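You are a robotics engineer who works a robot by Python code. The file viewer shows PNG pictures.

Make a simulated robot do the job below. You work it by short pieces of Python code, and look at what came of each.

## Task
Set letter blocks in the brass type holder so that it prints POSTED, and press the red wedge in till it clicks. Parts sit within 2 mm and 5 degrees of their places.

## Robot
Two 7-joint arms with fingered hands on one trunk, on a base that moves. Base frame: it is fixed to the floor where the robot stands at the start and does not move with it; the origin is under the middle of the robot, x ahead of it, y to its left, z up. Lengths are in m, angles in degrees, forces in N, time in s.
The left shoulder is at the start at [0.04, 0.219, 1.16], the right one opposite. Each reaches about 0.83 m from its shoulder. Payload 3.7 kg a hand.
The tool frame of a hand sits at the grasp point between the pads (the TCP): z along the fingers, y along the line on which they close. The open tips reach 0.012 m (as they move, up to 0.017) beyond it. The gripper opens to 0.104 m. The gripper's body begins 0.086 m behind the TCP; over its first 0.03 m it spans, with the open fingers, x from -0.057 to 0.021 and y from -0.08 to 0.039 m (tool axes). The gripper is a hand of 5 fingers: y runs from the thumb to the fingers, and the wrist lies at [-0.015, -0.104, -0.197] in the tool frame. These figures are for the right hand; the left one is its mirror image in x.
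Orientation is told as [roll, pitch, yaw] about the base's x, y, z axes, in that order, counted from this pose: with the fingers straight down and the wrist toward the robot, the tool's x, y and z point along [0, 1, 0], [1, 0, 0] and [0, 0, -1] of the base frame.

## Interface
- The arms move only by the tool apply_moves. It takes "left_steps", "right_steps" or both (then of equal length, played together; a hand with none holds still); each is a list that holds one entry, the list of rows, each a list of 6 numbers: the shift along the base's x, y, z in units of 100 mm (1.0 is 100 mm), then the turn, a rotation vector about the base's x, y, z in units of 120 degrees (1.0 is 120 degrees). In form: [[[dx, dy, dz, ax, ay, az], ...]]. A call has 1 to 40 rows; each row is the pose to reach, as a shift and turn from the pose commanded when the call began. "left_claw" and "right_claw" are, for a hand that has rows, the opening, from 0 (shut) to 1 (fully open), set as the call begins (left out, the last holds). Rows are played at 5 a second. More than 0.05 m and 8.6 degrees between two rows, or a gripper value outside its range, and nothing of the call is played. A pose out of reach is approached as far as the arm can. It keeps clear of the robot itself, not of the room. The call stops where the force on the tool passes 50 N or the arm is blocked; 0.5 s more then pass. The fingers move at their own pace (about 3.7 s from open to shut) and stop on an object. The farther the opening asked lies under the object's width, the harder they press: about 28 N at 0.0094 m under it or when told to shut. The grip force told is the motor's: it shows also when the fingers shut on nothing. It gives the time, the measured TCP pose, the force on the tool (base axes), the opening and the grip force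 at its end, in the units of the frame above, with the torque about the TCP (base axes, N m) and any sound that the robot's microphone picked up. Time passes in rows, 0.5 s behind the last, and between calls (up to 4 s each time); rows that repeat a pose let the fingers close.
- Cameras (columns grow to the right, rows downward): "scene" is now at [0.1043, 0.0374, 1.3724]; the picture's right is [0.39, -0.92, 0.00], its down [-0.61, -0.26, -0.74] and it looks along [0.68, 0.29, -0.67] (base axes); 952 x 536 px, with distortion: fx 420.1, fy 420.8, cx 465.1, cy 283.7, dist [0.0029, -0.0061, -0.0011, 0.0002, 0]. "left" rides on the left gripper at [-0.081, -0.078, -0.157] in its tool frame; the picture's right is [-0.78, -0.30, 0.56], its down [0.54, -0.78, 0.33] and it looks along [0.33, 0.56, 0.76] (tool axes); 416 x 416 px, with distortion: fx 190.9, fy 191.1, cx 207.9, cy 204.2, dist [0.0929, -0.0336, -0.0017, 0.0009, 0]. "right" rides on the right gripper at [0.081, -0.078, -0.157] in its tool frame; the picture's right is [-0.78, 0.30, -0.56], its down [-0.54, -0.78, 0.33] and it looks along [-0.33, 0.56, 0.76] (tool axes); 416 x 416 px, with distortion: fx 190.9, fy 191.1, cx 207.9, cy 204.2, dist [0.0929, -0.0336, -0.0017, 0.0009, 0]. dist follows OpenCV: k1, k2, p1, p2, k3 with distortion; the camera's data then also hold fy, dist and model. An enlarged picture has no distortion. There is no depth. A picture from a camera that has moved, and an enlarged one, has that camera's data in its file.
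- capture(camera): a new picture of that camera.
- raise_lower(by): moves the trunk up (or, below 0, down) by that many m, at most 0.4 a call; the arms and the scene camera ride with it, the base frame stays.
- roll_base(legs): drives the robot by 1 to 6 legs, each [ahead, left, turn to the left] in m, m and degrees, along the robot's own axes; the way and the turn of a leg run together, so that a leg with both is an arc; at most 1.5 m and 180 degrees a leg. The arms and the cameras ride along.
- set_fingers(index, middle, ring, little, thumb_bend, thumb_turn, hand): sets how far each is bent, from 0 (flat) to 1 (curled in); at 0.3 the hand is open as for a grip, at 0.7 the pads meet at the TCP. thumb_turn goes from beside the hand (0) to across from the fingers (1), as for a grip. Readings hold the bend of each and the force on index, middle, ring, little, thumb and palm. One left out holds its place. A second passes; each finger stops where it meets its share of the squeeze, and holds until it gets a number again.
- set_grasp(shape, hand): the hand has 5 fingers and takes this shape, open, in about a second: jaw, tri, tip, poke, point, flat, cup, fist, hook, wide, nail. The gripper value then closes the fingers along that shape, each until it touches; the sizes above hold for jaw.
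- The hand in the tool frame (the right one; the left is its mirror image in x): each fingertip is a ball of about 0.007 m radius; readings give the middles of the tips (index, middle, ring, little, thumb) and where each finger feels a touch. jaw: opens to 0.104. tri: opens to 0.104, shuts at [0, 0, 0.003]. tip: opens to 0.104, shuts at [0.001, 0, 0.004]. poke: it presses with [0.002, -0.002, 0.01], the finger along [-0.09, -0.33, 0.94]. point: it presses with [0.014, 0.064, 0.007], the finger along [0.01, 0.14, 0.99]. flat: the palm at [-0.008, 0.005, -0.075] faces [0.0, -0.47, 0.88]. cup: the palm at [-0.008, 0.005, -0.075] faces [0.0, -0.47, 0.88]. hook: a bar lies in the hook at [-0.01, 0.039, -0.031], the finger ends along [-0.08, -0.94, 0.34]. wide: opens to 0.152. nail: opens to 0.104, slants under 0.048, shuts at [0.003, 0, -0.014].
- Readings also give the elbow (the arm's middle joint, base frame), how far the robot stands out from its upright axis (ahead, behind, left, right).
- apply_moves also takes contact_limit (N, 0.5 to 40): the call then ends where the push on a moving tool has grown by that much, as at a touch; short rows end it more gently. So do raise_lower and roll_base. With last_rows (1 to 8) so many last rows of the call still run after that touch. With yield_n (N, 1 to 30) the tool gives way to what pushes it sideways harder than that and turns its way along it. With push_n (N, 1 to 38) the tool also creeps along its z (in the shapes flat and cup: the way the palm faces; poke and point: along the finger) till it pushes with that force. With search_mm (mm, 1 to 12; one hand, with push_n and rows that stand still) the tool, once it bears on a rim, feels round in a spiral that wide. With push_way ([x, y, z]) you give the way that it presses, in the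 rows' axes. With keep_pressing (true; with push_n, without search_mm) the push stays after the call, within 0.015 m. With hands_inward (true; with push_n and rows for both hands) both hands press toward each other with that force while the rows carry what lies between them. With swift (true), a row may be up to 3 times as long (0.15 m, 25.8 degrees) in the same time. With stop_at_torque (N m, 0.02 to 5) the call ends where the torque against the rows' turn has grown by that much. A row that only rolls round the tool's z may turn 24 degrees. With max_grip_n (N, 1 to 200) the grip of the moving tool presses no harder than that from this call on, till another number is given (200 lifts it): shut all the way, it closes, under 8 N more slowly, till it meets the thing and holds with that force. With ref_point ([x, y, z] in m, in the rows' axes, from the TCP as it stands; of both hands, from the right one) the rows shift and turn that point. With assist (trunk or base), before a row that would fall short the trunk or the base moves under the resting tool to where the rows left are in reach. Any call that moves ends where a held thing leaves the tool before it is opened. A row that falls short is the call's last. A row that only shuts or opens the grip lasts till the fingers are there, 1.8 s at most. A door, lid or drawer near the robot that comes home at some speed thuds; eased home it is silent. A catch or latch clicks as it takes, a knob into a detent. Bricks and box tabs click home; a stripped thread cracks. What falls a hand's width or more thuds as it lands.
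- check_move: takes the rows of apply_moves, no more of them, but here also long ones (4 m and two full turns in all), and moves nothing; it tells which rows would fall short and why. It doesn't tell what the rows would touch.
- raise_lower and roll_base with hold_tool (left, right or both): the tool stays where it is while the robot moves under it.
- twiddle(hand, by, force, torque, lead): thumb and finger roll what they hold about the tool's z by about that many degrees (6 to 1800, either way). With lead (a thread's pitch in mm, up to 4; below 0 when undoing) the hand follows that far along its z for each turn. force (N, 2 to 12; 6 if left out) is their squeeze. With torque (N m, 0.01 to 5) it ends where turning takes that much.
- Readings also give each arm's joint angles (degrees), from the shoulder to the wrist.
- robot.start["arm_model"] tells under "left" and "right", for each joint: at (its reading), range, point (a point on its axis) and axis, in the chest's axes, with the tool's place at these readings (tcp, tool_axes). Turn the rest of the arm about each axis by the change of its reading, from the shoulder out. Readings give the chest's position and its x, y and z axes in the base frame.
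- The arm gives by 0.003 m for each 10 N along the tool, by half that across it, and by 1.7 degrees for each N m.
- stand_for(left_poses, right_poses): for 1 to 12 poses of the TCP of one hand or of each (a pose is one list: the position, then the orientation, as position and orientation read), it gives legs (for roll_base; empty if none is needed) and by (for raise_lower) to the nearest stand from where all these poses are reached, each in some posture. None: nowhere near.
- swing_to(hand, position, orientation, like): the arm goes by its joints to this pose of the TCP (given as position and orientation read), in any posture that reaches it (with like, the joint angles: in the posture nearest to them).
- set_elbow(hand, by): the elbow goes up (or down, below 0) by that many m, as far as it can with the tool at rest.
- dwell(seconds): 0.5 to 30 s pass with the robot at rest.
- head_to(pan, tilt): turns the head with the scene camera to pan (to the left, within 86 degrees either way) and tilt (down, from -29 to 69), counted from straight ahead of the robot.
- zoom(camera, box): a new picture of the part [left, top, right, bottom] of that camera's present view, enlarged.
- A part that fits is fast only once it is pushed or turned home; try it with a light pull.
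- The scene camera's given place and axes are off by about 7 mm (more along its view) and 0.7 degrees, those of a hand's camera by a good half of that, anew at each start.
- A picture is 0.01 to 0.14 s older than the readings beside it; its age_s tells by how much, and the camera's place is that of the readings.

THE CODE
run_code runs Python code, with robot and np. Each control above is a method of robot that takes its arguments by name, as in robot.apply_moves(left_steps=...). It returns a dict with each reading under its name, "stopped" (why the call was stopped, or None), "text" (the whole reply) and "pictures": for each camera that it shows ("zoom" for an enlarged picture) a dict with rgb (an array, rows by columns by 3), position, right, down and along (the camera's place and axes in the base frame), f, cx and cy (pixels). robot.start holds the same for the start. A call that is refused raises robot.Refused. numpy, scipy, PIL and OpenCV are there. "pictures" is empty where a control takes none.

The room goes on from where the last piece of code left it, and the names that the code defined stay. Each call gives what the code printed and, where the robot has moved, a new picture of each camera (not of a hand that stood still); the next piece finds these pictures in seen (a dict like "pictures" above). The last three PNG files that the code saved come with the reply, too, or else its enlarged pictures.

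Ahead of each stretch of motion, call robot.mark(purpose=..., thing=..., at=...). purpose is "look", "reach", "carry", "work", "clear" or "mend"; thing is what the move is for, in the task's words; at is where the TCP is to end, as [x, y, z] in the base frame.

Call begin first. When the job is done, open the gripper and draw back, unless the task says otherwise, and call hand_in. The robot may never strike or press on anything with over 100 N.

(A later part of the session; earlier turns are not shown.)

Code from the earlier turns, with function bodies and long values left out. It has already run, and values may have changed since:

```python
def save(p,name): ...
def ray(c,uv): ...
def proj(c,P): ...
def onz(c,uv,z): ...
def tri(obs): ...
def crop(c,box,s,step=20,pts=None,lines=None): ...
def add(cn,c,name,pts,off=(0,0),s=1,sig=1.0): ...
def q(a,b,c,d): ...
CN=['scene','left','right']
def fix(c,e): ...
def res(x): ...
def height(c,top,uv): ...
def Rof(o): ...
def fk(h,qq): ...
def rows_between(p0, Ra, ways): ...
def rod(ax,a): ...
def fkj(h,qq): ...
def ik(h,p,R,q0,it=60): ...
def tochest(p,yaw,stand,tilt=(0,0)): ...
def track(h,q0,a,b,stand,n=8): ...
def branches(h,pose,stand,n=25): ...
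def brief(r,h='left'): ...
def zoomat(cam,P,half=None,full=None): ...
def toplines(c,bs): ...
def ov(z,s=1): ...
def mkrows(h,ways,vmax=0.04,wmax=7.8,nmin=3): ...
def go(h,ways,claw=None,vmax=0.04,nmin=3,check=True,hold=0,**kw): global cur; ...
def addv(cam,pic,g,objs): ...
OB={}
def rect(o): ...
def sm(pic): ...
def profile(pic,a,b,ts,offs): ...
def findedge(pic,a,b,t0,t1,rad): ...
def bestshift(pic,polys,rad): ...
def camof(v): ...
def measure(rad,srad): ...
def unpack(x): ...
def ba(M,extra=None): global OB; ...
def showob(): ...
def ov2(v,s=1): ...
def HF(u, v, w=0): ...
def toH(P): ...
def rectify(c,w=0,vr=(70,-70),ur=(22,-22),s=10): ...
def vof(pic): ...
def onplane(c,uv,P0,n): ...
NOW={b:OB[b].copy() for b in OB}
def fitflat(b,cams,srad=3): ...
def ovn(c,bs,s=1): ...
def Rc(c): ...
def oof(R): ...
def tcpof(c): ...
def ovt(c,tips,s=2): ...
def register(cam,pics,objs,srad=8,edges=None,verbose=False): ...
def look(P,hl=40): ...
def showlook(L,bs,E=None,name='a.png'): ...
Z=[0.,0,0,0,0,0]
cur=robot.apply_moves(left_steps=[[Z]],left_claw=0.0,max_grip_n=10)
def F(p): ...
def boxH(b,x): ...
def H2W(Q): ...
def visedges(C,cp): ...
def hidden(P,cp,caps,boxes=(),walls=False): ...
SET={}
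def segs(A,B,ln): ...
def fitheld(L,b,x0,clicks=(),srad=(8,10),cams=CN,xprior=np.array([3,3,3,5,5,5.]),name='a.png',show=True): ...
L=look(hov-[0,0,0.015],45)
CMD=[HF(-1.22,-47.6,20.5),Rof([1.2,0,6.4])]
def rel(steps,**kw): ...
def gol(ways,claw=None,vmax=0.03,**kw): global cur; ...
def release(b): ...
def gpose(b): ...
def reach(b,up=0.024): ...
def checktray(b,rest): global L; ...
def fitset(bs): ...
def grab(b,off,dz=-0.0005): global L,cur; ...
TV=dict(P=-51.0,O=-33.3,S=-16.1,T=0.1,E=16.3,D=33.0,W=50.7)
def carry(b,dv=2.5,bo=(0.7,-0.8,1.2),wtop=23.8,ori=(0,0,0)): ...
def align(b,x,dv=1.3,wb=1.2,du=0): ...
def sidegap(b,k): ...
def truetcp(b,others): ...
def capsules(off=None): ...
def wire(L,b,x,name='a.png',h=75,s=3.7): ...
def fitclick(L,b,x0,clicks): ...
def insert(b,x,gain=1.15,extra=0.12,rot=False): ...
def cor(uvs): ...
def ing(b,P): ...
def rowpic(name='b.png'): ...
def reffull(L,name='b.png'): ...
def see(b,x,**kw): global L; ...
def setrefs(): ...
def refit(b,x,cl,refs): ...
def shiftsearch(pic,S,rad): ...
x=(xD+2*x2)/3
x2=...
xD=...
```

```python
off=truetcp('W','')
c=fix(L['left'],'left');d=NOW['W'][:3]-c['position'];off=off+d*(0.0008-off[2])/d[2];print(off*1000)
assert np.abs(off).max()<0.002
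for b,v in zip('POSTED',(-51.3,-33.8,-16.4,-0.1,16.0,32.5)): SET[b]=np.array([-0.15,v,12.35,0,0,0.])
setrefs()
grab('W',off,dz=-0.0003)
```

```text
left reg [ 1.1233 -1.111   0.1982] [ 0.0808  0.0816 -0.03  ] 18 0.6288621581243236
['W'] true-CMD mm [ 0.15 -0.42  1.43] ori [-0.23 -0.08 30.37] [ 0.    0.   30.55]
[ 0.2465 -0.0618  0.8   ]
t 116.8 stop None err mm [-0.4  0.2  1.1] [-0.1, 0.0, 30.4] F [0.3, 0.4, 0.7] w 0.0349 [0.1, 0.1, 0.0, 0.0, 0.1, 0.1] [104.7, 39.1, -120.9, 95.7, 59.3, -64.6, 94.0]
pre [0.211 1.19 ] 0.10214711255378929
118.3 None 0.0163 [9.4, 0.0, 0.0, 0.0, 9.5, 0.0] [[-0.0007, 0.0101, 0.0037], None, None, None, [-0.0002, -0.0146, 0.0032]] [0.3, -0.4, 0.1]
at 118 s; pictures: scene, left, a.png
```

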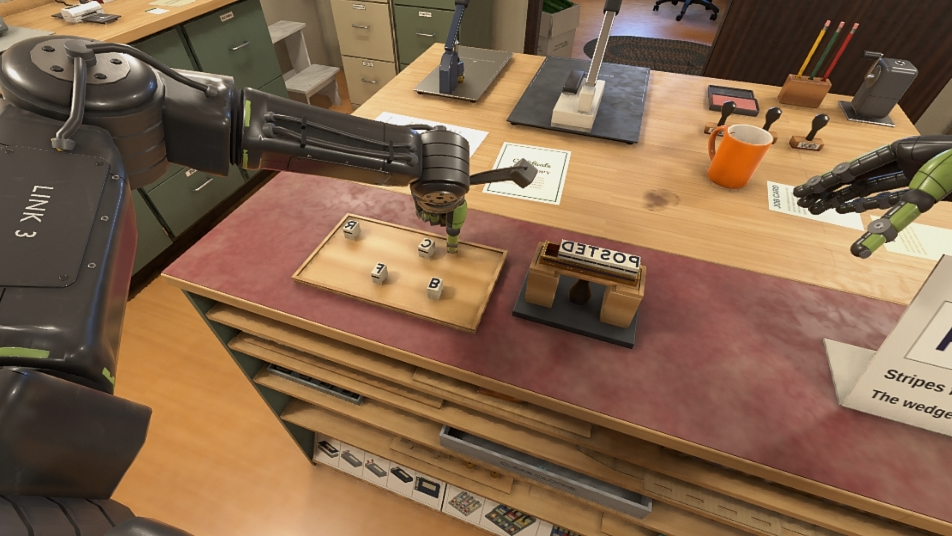

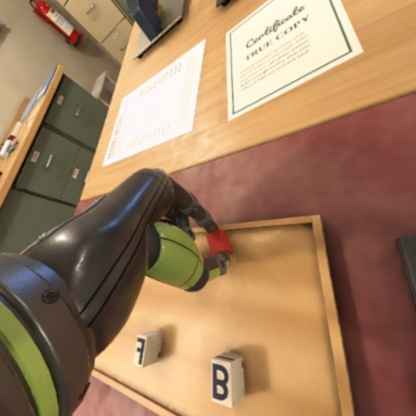

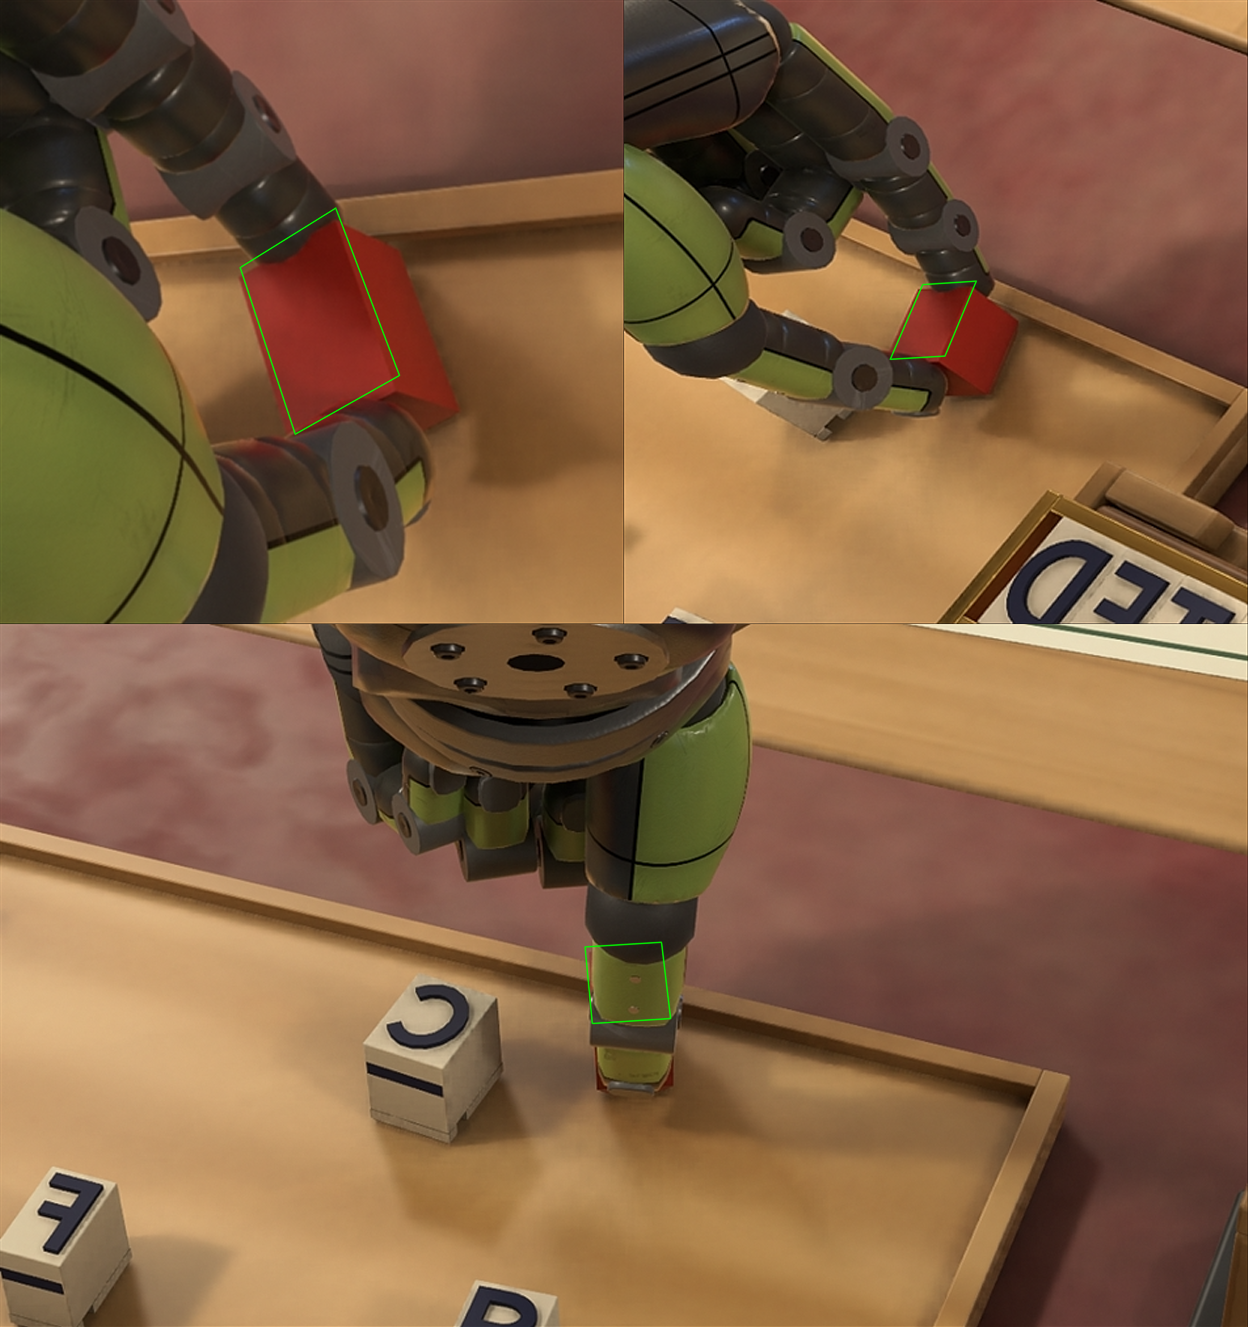

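```python
TV['W']=50.8
xW=carry('W',dv=1.2,bo=(-0.6,-0.8,1.6),wtop=21.8);wire(L,'W',xW,'b.png');reffull(L,'c.png')
```

```text
t 121.3 stop None err mm [ 1.   0.  -0.7] [0.1, -0.1, 5.4] F [-0.4, 1.0, 0.7] w 0.0165 [9.8, 0.0, 0.0, 0.1, 9.7, 0.1] [112.9, 27.0, -111.6, 103.5, 69.3, -66.8, 83.5]
W top [ 0.08 51.07 21.26] rot [ 1.1  -0.37 -0.11] sd [0.09 0.11 0.25 0.28 0.38 0.26] rms 0.65 bottom [ 0.19 51.4   4.16] tcp [ 1.62 52.72 19.47]
at 121 s; pictures: scene, left, a.png, b.png, c.png
```

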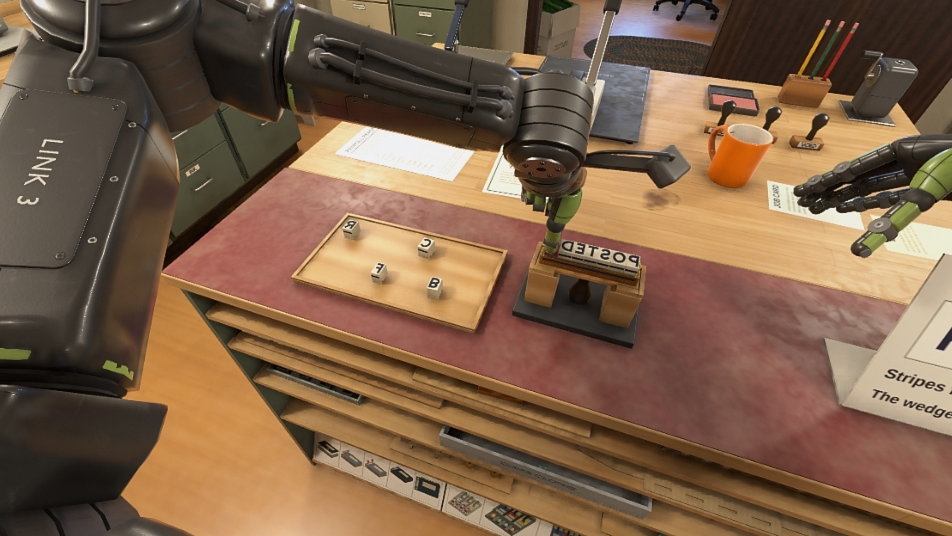

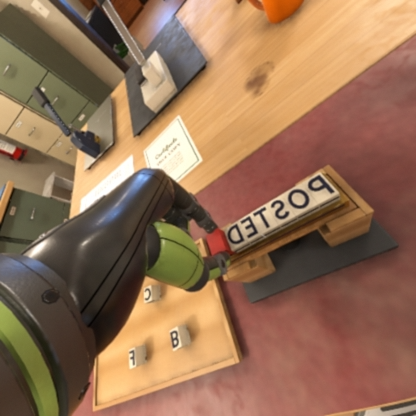

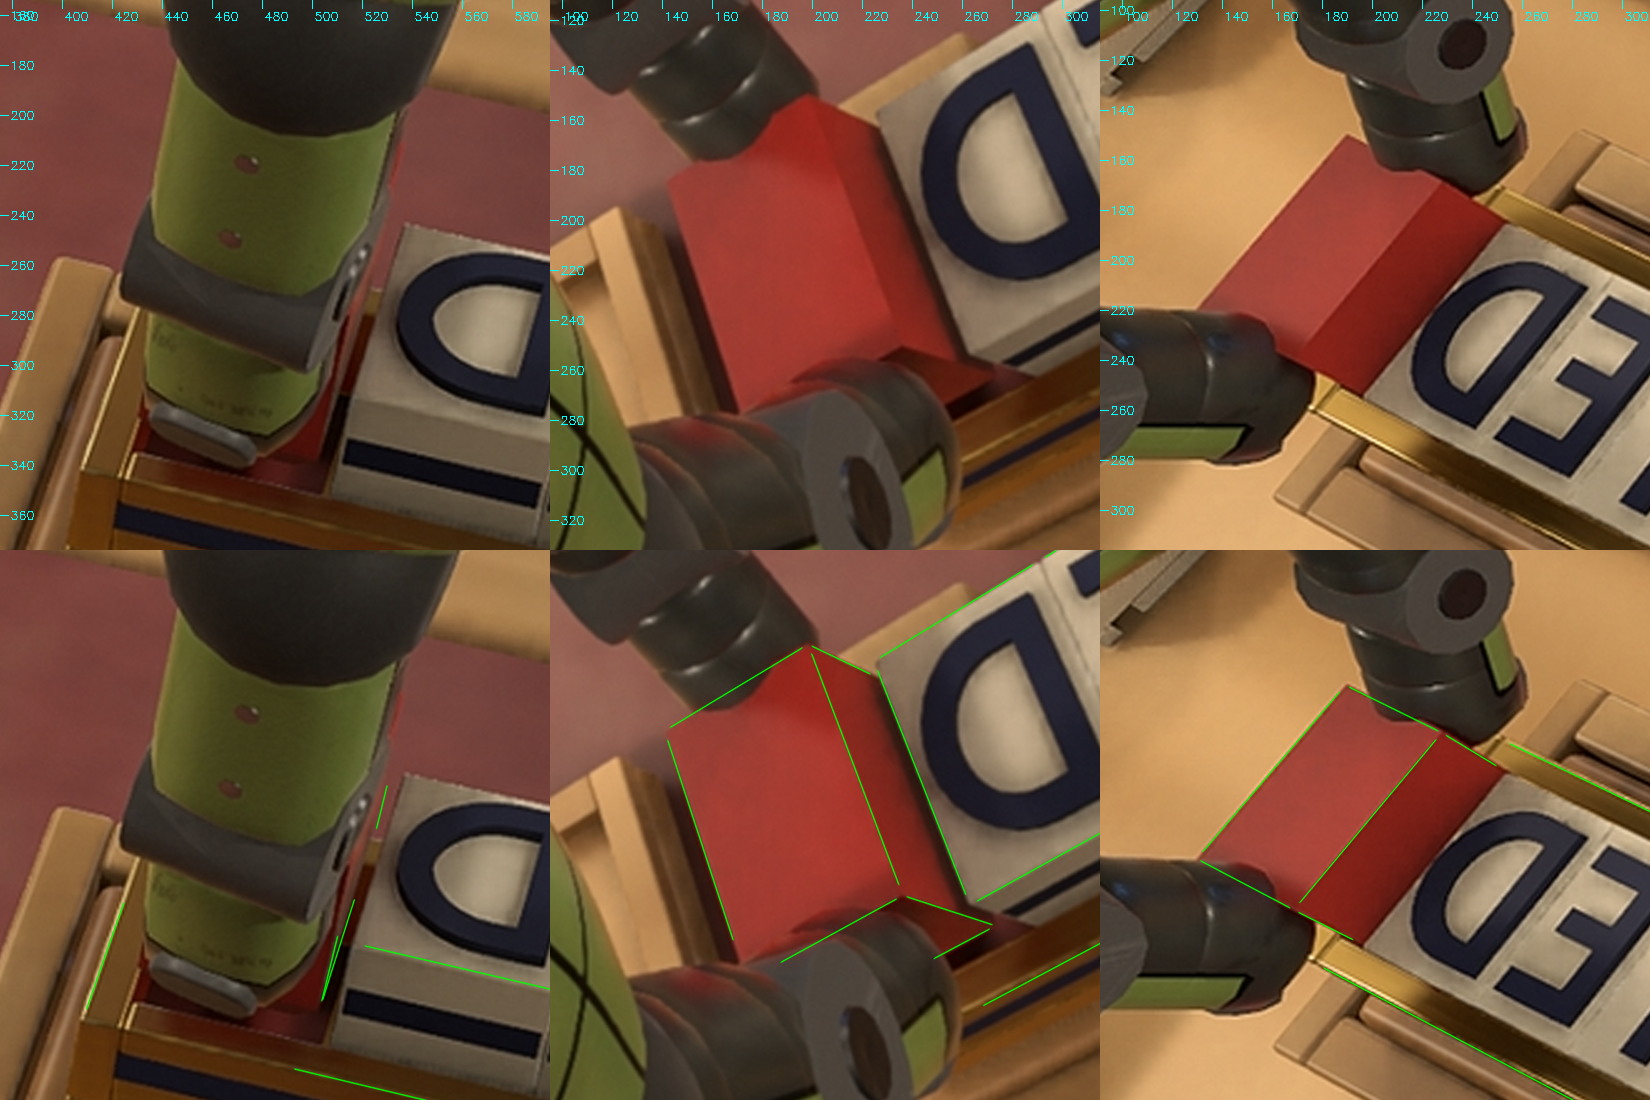

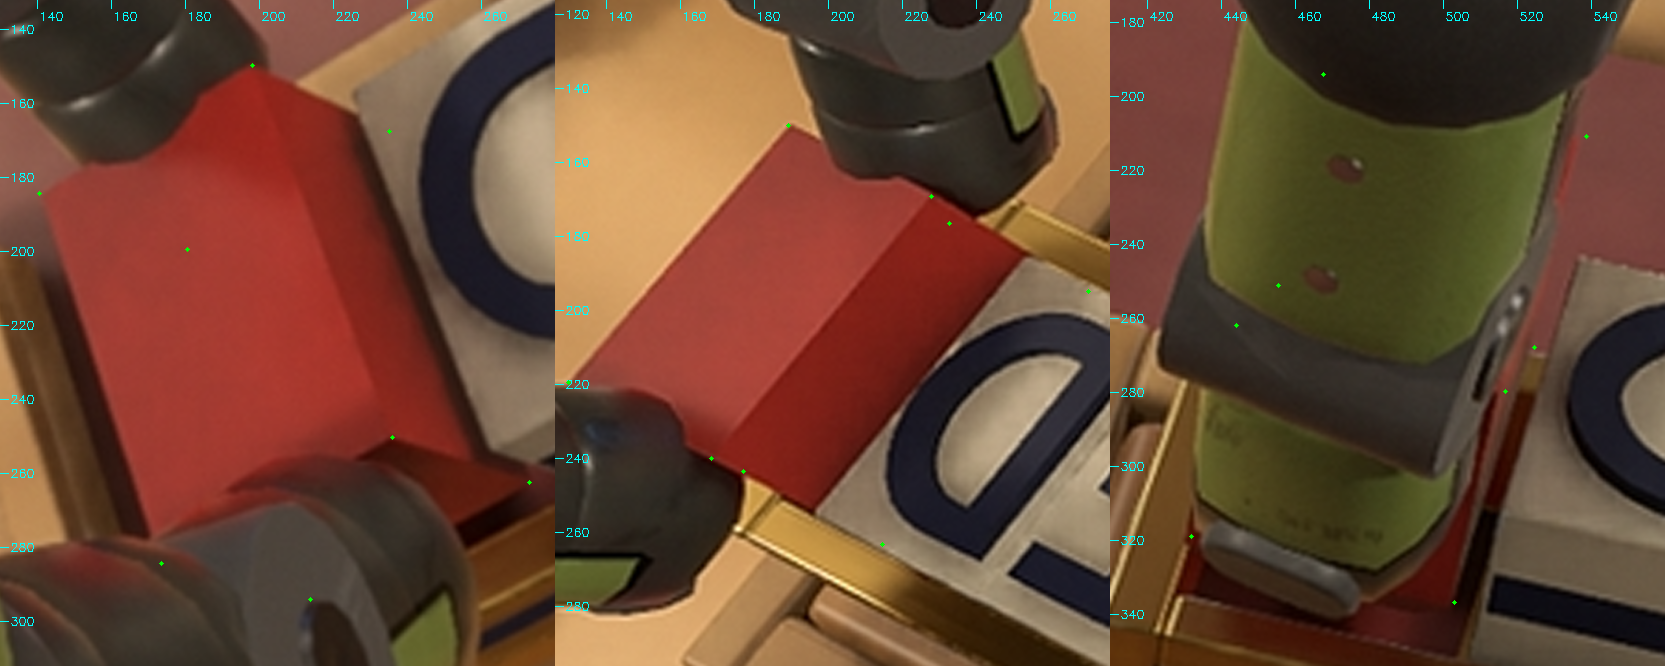

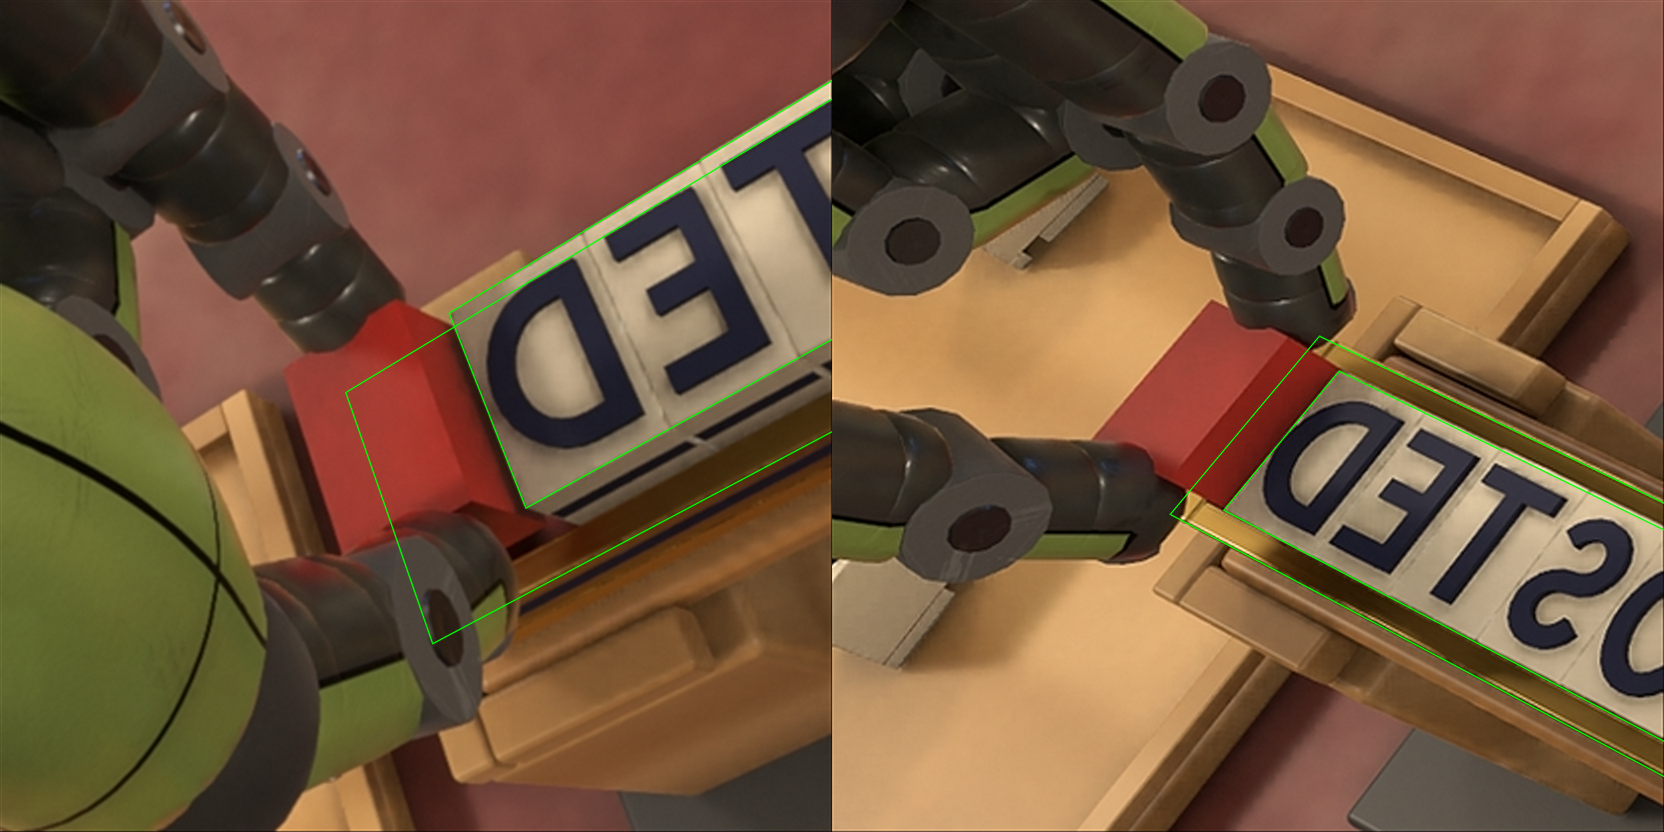

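```python
rel([(-0.1,-0.7,-1.0),(-0.1,-0.75,-2.2),(-0.1,-0.75,-3.4),(-0.1,-0.75,-4.6),(-0.1,-0.7,-6),(-0.1,-0.6,-7.4),(-0.1,-0.6,-8.8),(-0.1,-0.6,-10),(-0.1,-0.6,-10.8)],contact_limit=4)
print([l for l in cur['text'].split('\n') if not l.startswith(('right','chest','head','stands','robot','trunk'))])
def plain(P,name='a.png'):
    global L
    L=look(P,45);ims=[]
    for k in CN:
        u,v=proj(fix(L[k],k),P)[0].astype(int);ims.append(crop(L[k],(u-110,v-110,u+110,v+110),2.5,20))
    save(np.hstack(ims),name)
plain(HF(0,50,5))
```

```text
t 123.5 stop None tcpH [ 0.3 52.3 11.2] [0.1, -0.2, 5.4] F [0.8, 0.9, 1.3] None w 0.0165 [10.5, 0.0, 0.0, 0.1, 9.5, 0.0] []
['clock: 123.5', 'left_position: [0.6438, 0.1214, 0.99]', 'left_orientation: [0.1, -0.2, 5.4]', 'left_contact_force: [0.8, 0.9, 1.3]', 'left_torque: [0.01, 0.02, 0.0]', 'left_width: 0.0165', 'left_grip_force: 9.8', 'left_shape: tip', 'left_bend: [0.63, 1.0, 1.0, 1.0, 0.61, 1.0]', 'left_finger forces: [10.5, 0.0, 0.0, 0.1, 9.5, 0.0]', 'left_fingertips: [[0.0003, 0.0149, 0.0047], [0.0079, -0.0022, -0.059], [0.0251, -0.0051, -0.0647], [0.0376, -0.0058, -0.0697], [0.0002, -0.0193, 0.0032]]', 'left_touch: [[0.0003, 0.0091, 0.0037], -, -, -, [-0.0001, -0.0138, 0.0028]]', 'left_joint angles: [111.8, 26.9, -112.0, 103.8, 67.8, -66.4, 84.7]', 'left_elbow: [0.4003, 0.3782, 1.2633]', "left joints allow a turn about the tool's z of: [150.0, -130.0]"]
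at 123 s; pictures: scene, left, a.png
```

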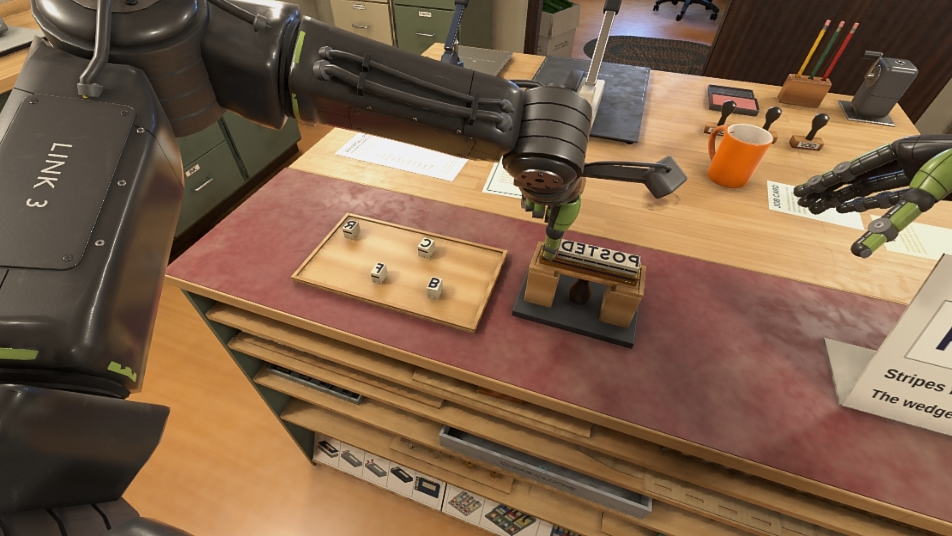

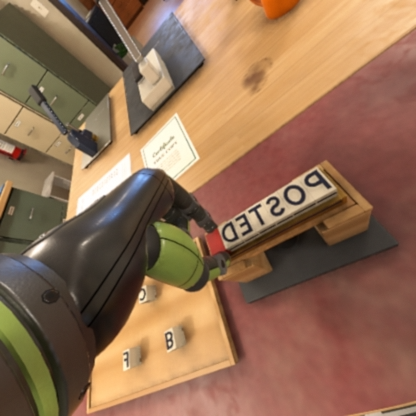

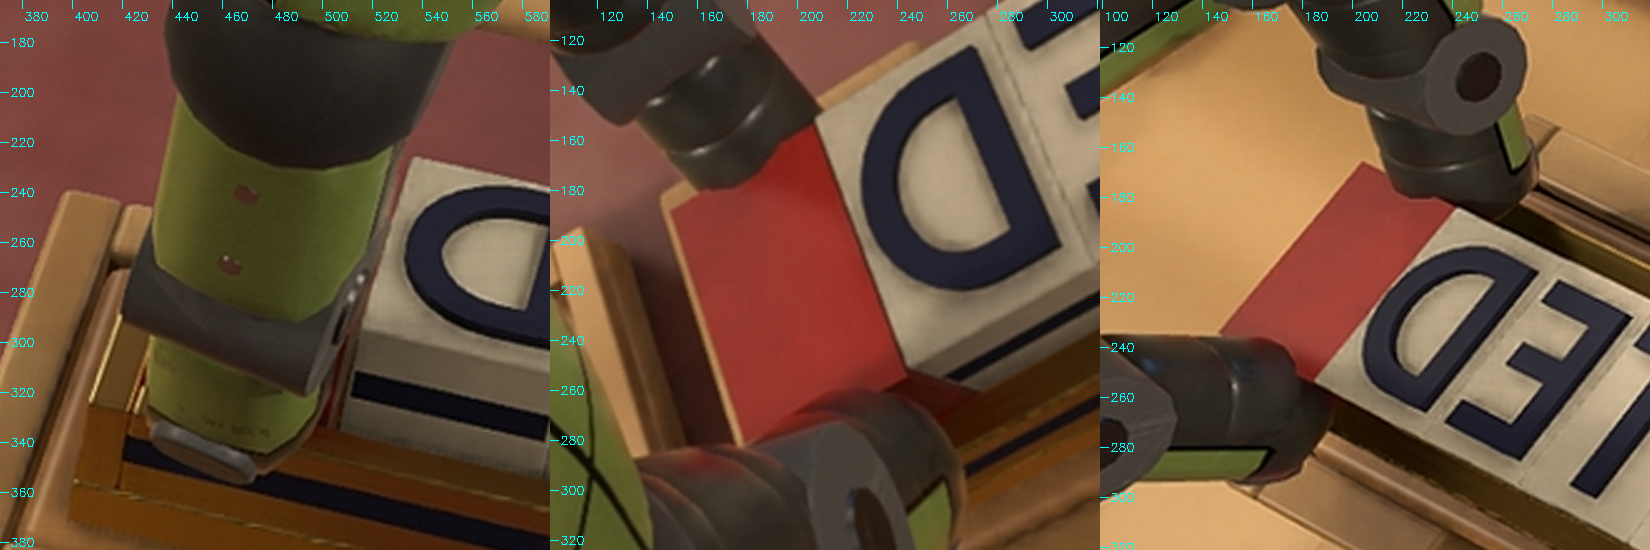

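```python
robot.mark(purpose='work',thing='red wedge',at=F(HF(0.5,52,8)))
cur=robot.apply_moves(left_steps=[[Z]*4],push_n=14)
print([l for l in cur['text'].split('\n') if not l.startswith(('right','chest','head','stands','robot','trunk'))])
plain(HF(0,50,5))
```

```text
['clock: 124.5', 'left_position: [0.6447, 0.1206, 0.989]', 'left_orientation: [-0.1, -0.8, 5.4]', 'left_contact_force: [-0.8, 0.7, 15.9]', 'left_mean force: [-0.25, 1.8, 9.65]', 'left_torque: [-0.01, -0.04, 0.04]', 'left_width: 0.0174', 'left_grip_force: 10.4', 'left_shape: tip', 'left_bend: [0.64, 1.0, 1.0, 1.0, 0.61, 1.0]', 'left_finger forces: [21.7, 0.0, 0.0, 0.1, 13.1, 0.1]', 'left_fingertips: [[-0.0004, 0.0141, 0.0042], [0.0079, -0.0022, -0.059], [0.0251, -0.0051, -0.0647], [0.0376, -0.0058, -0.0697], [0.0005, -0.02, 0.0026]]', 'left_touch: [[-0.0009, 0.0116, 0.0074], -, -, -, [-0.0001, -0.0151, 0.0029]]', 'left_joint angles: [111.2, 26.9, -112.0, 103.6, 66.8, -66.1, 85.0]', 'left_elbow: [0.4024, 0.377, 1.2603]', "left joints allow a turn about the tool's z of: [160.0, -130.0]", 'heard: snap']
at 125 s; pictures: scene, a.png
```

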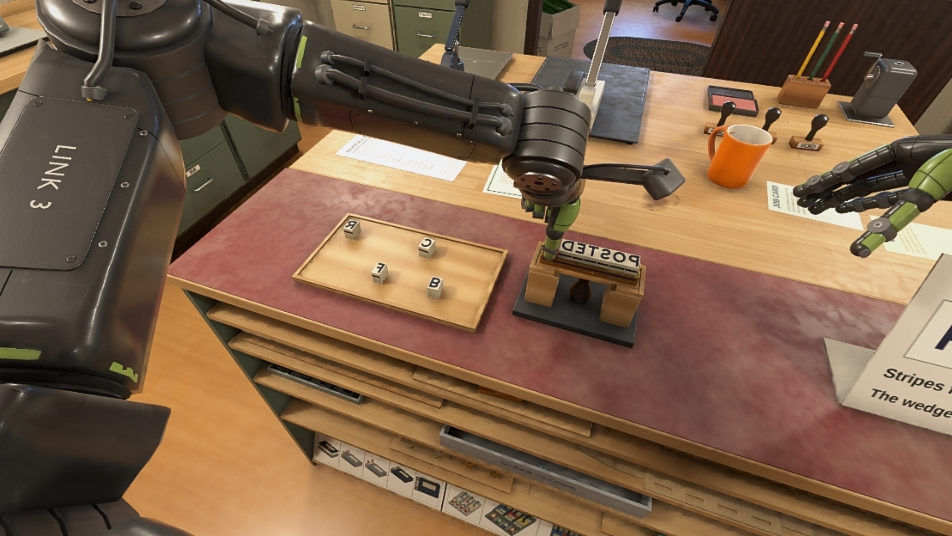

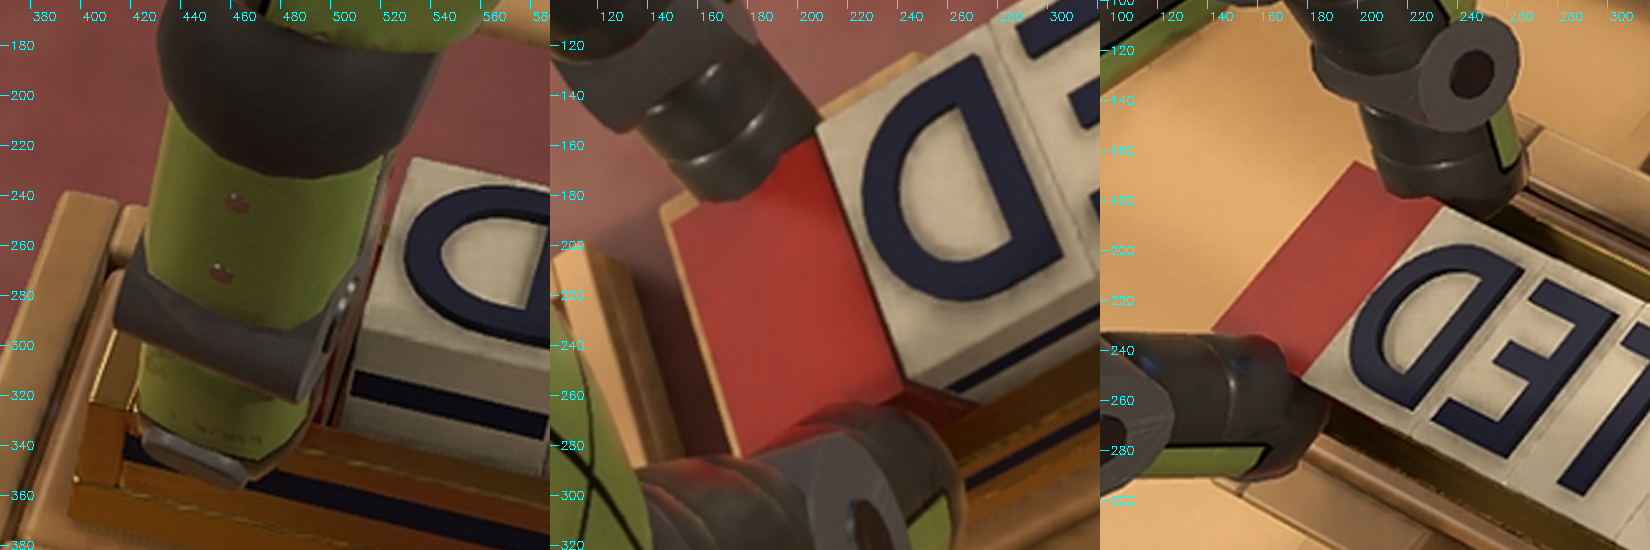

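```python
Lp=L
robot.mark(purpose='work',thing='red wedge',at=F(HF(0.5,52,11)))
rel([(0,0,0.7),(0,0,1.4),(0,0,1.4)])
print([l for l in cur['text'].split('\n') if l.startswith(('heard','left_touch','left_fingert'))])
plain(HF(0,50,5))
```

```text
t 125.2 stop None tcpH [ 1.1 51.4 10.3] [-0.1, -0.8, 5.4] F [-0.1, 3.2, 13.2] None w 0.0174 [20.9, 0.1, 0.0, 0.0, 12.5, 0.1] []
['left_fingertips: [[-0.0004, 0.0141, 0.0042], [0.0079, -0.0022, -0.059], [0.0251, -0.0051, -0.0647], [0.0376, -0.0058, -0.0697], [-0.0006, -0.0181, 0.0029]]', 'left_touch: [[-0.0001, 0.0108, 0.0075], -, -, -, [-0.0002, -0.0142, 0.0034]]']
at 125 s; pictures: scene, a.png
```

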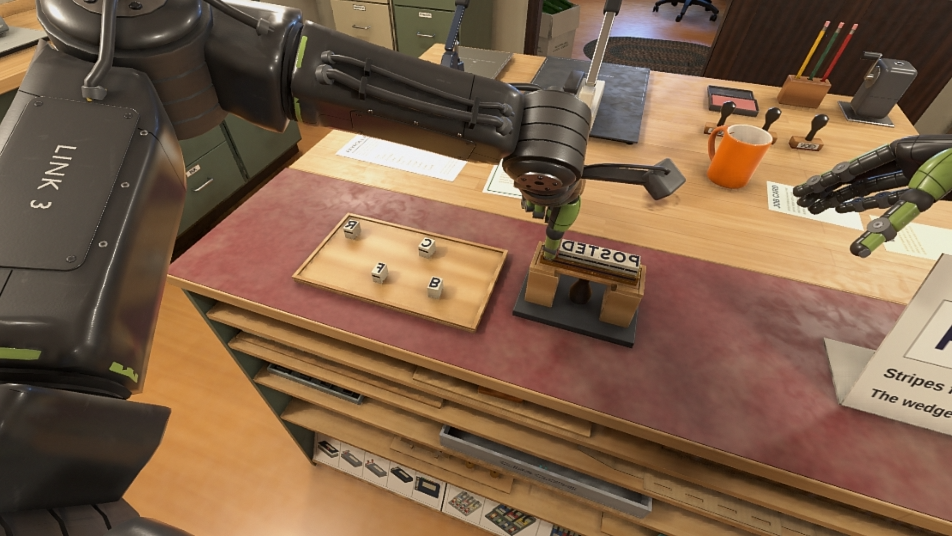

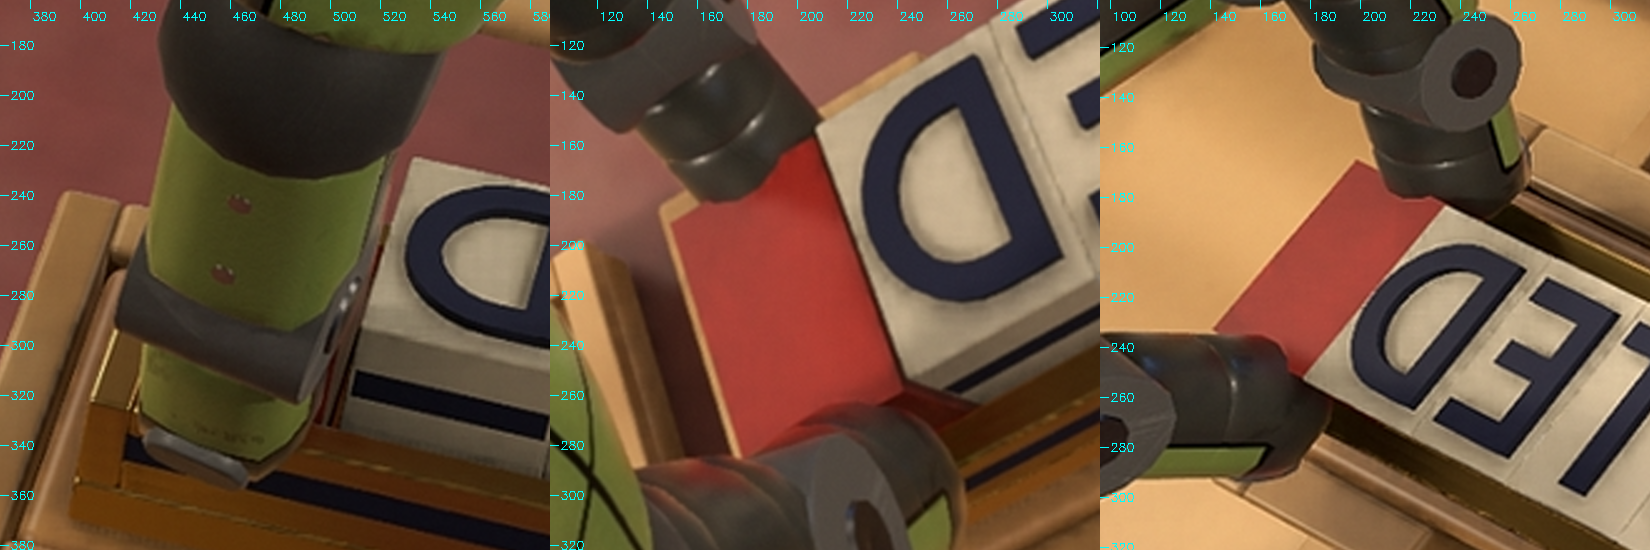

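```python
rel([(0,0,2.5),(0,0,4.5),(0,0,5.7),(0,0,6.3)])
print([l for l in cur['text'].split('\n') if l.startswith(('heard','left_touch','left_fingert'))])
plain(HF(0,50,5))
```

```text
t 126.1 stop None tcpH [ 0.8 51.3 10.7] [0.0, -0.2, 5.3] F [0.4, 1.4, 2.6] None w 0.0171 [14.5, 0.0, 0.0, 0.0, 10.1, 0.1] []
['left_fingertips: [[-0.0004, 0.0141, 0.0042], [0.0079, -0.0022, -0.059], [0.0251, -0.0051, -0.0647], [0.0376, -0.0058, -0.0697], [-0.0006, -0.0181, 0.0029]]', 'left_touch: [[0.0003, 0.0116, 0.0057], -, -, -, [0.0003, -0.0147, 0.0028]]']
at 126 s; pictures: scene, a.png
```

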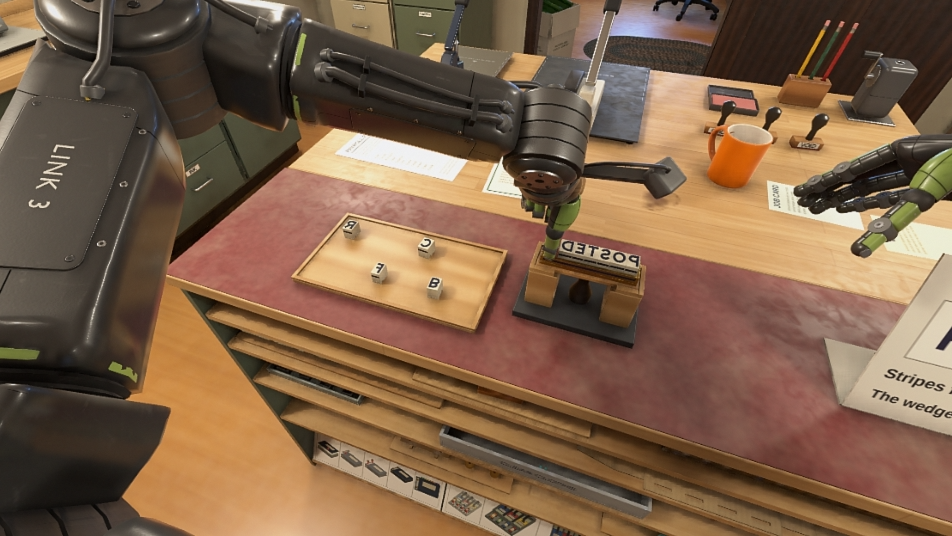

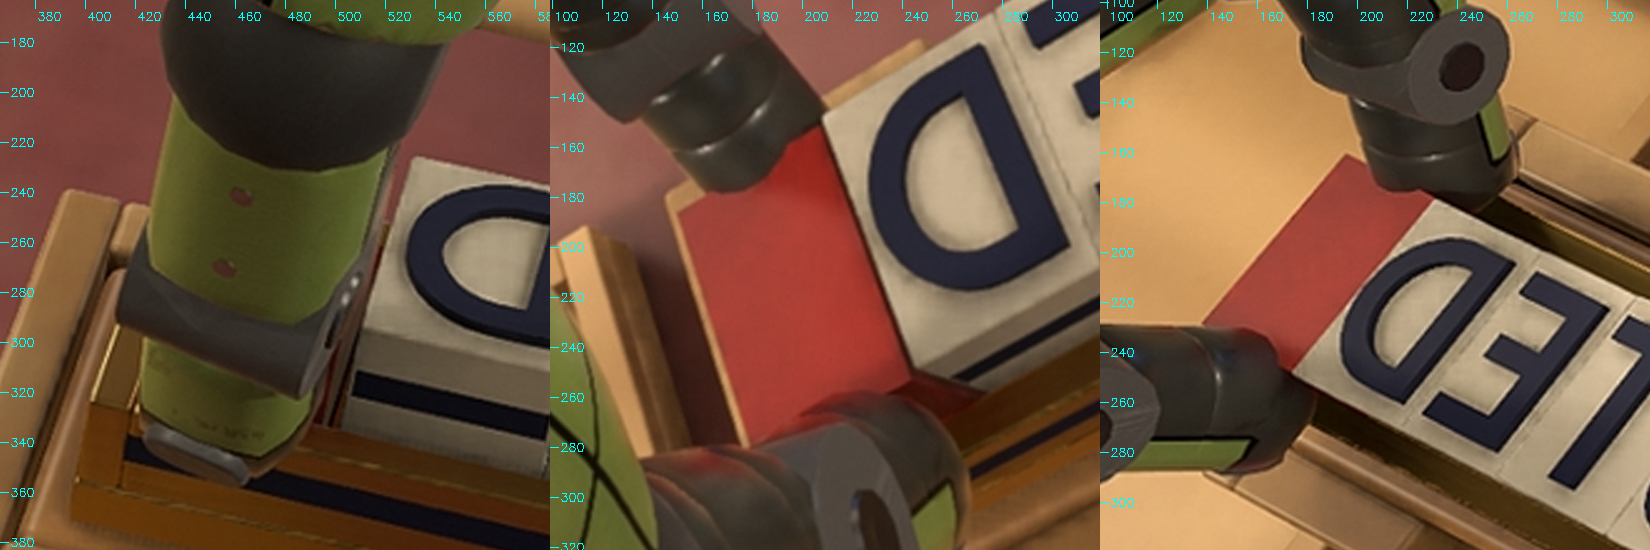

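```python
rel([(0,0,1.8),(0,0,3.1)])
print([l for l in cur['text'].split('\n') if l.startswith(('heard','left_touch','left_fingert'))])
plain(HF(0,50,5))
```

```text
t 127.0 stop None tcpH [ 0.3 50.5 10.4] [0.0, -0.1, 5.3] F [1.4, 0.2, -2.5] None w 0.0168 [11.8, 0.1, 0.0, 0.0, 8.9, 0.0] []
['left_fingertips: [[-0.0002, 0.0147, 0.0038], [0.0079, -0.0022, -0.059], [0.0251, -0.0051, -0.0647], [0.0376, -0.0058, -0.0697], [-0.0006, -0.0181, 0.0029]]', 'left_touch: [[0.0008, 0.0106, 0.0054], -, -, -, [-0.0004, -0.0128, 0.0031]]']
at 127 s; pictures: scene, a.png
```

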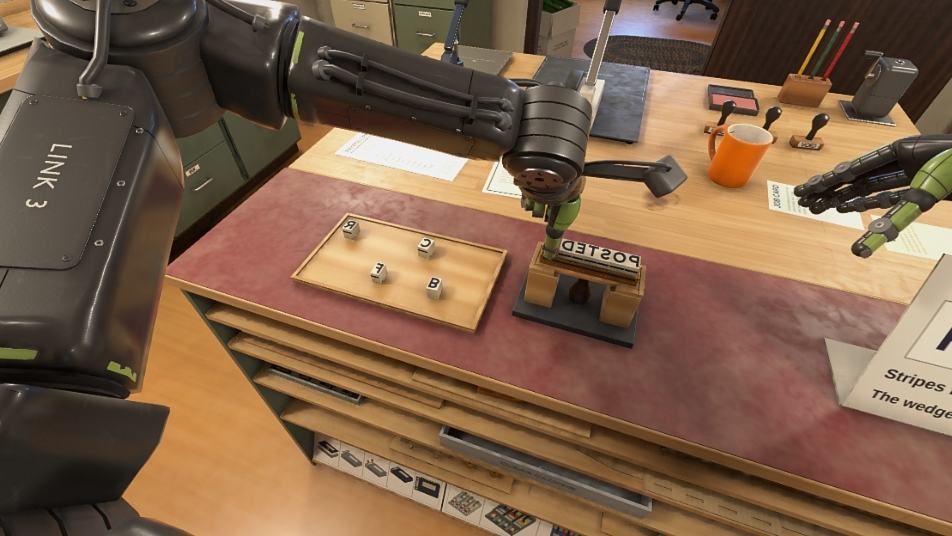

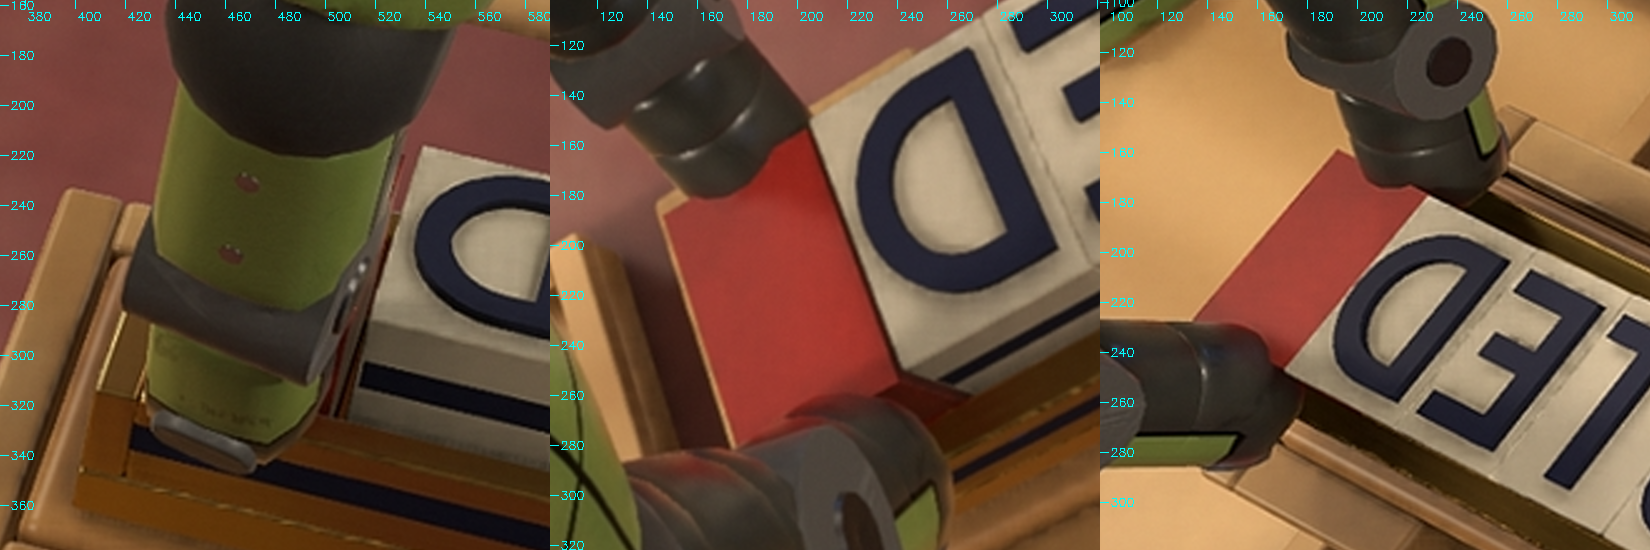

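```python
rel([(0,0,-1.0),(0,0,-1.9)])
CMD[0]=HF(0.5,51.5,9.8)
end=np.array([0.59,0.23,1.10])
robot.mark(purpose='clear',thing='red wedge',at=F(end))
d=toH(end)-toH(CMD[0])
rows=[(0,0,0.3),(0,0,1.5),(0,0,5),(0,0,14),(0,0,28)]+[(d[0]*s,d[1]*s,28+(d[2]-28)*t) for s,t in ((.06,.22),(.2,.45),(.4,.65),(.62,.8),(.82,.92),(.95,.98),(1,1))]
rel(rows,left_claw=0.6)
print([l for l in cur['text'].split('\n') if l.startswith('heard')])
zh=zoomat('scene',OB['H'][:3]);zr=zoomat('right',HF(0,0,8),42);zl=zoomat('left',HF(0,30,8),50)
o,e=fitflat('H',[fix(zh,'scene')]);print('holder shift',(o-OB['H'])[:2]*1000,np.degrees(o[3]-OB['H'][3]))
save(np.hstack([zh['rgb'][60:476,80:880],zr['rgb'],zl['rgb']]),'a.png');rowpic()
```

```text
t 127.9 stop None tcpH [ 0.7 50.5 10.7] [0.0, -0.1, 5.3] F [0.7, 1.4, 0.6] None w 0.0168 [12.5, 0.1, 0.1, 0.1, 9.7, 0.1] []
t 131.5 stop None tcpH [-43.5 166.2 121.9] [-0.1, -0.1, 5.3] F [-1.1, 0.2, -0.2] None w 0.0637 [0.0, 0.0, 0.0, 0.0, 0.1, 0.1] []
[]
holder shift [-0.1997 -0.4149] 0.04055318757912721
scene reg [-0.3495 -0.092  -0.5656] [ 0.0164 -0.0357 -0.0064] 22 0.4439682257289758
at 132 s; pictures: scene, left, a.png, b.png
```

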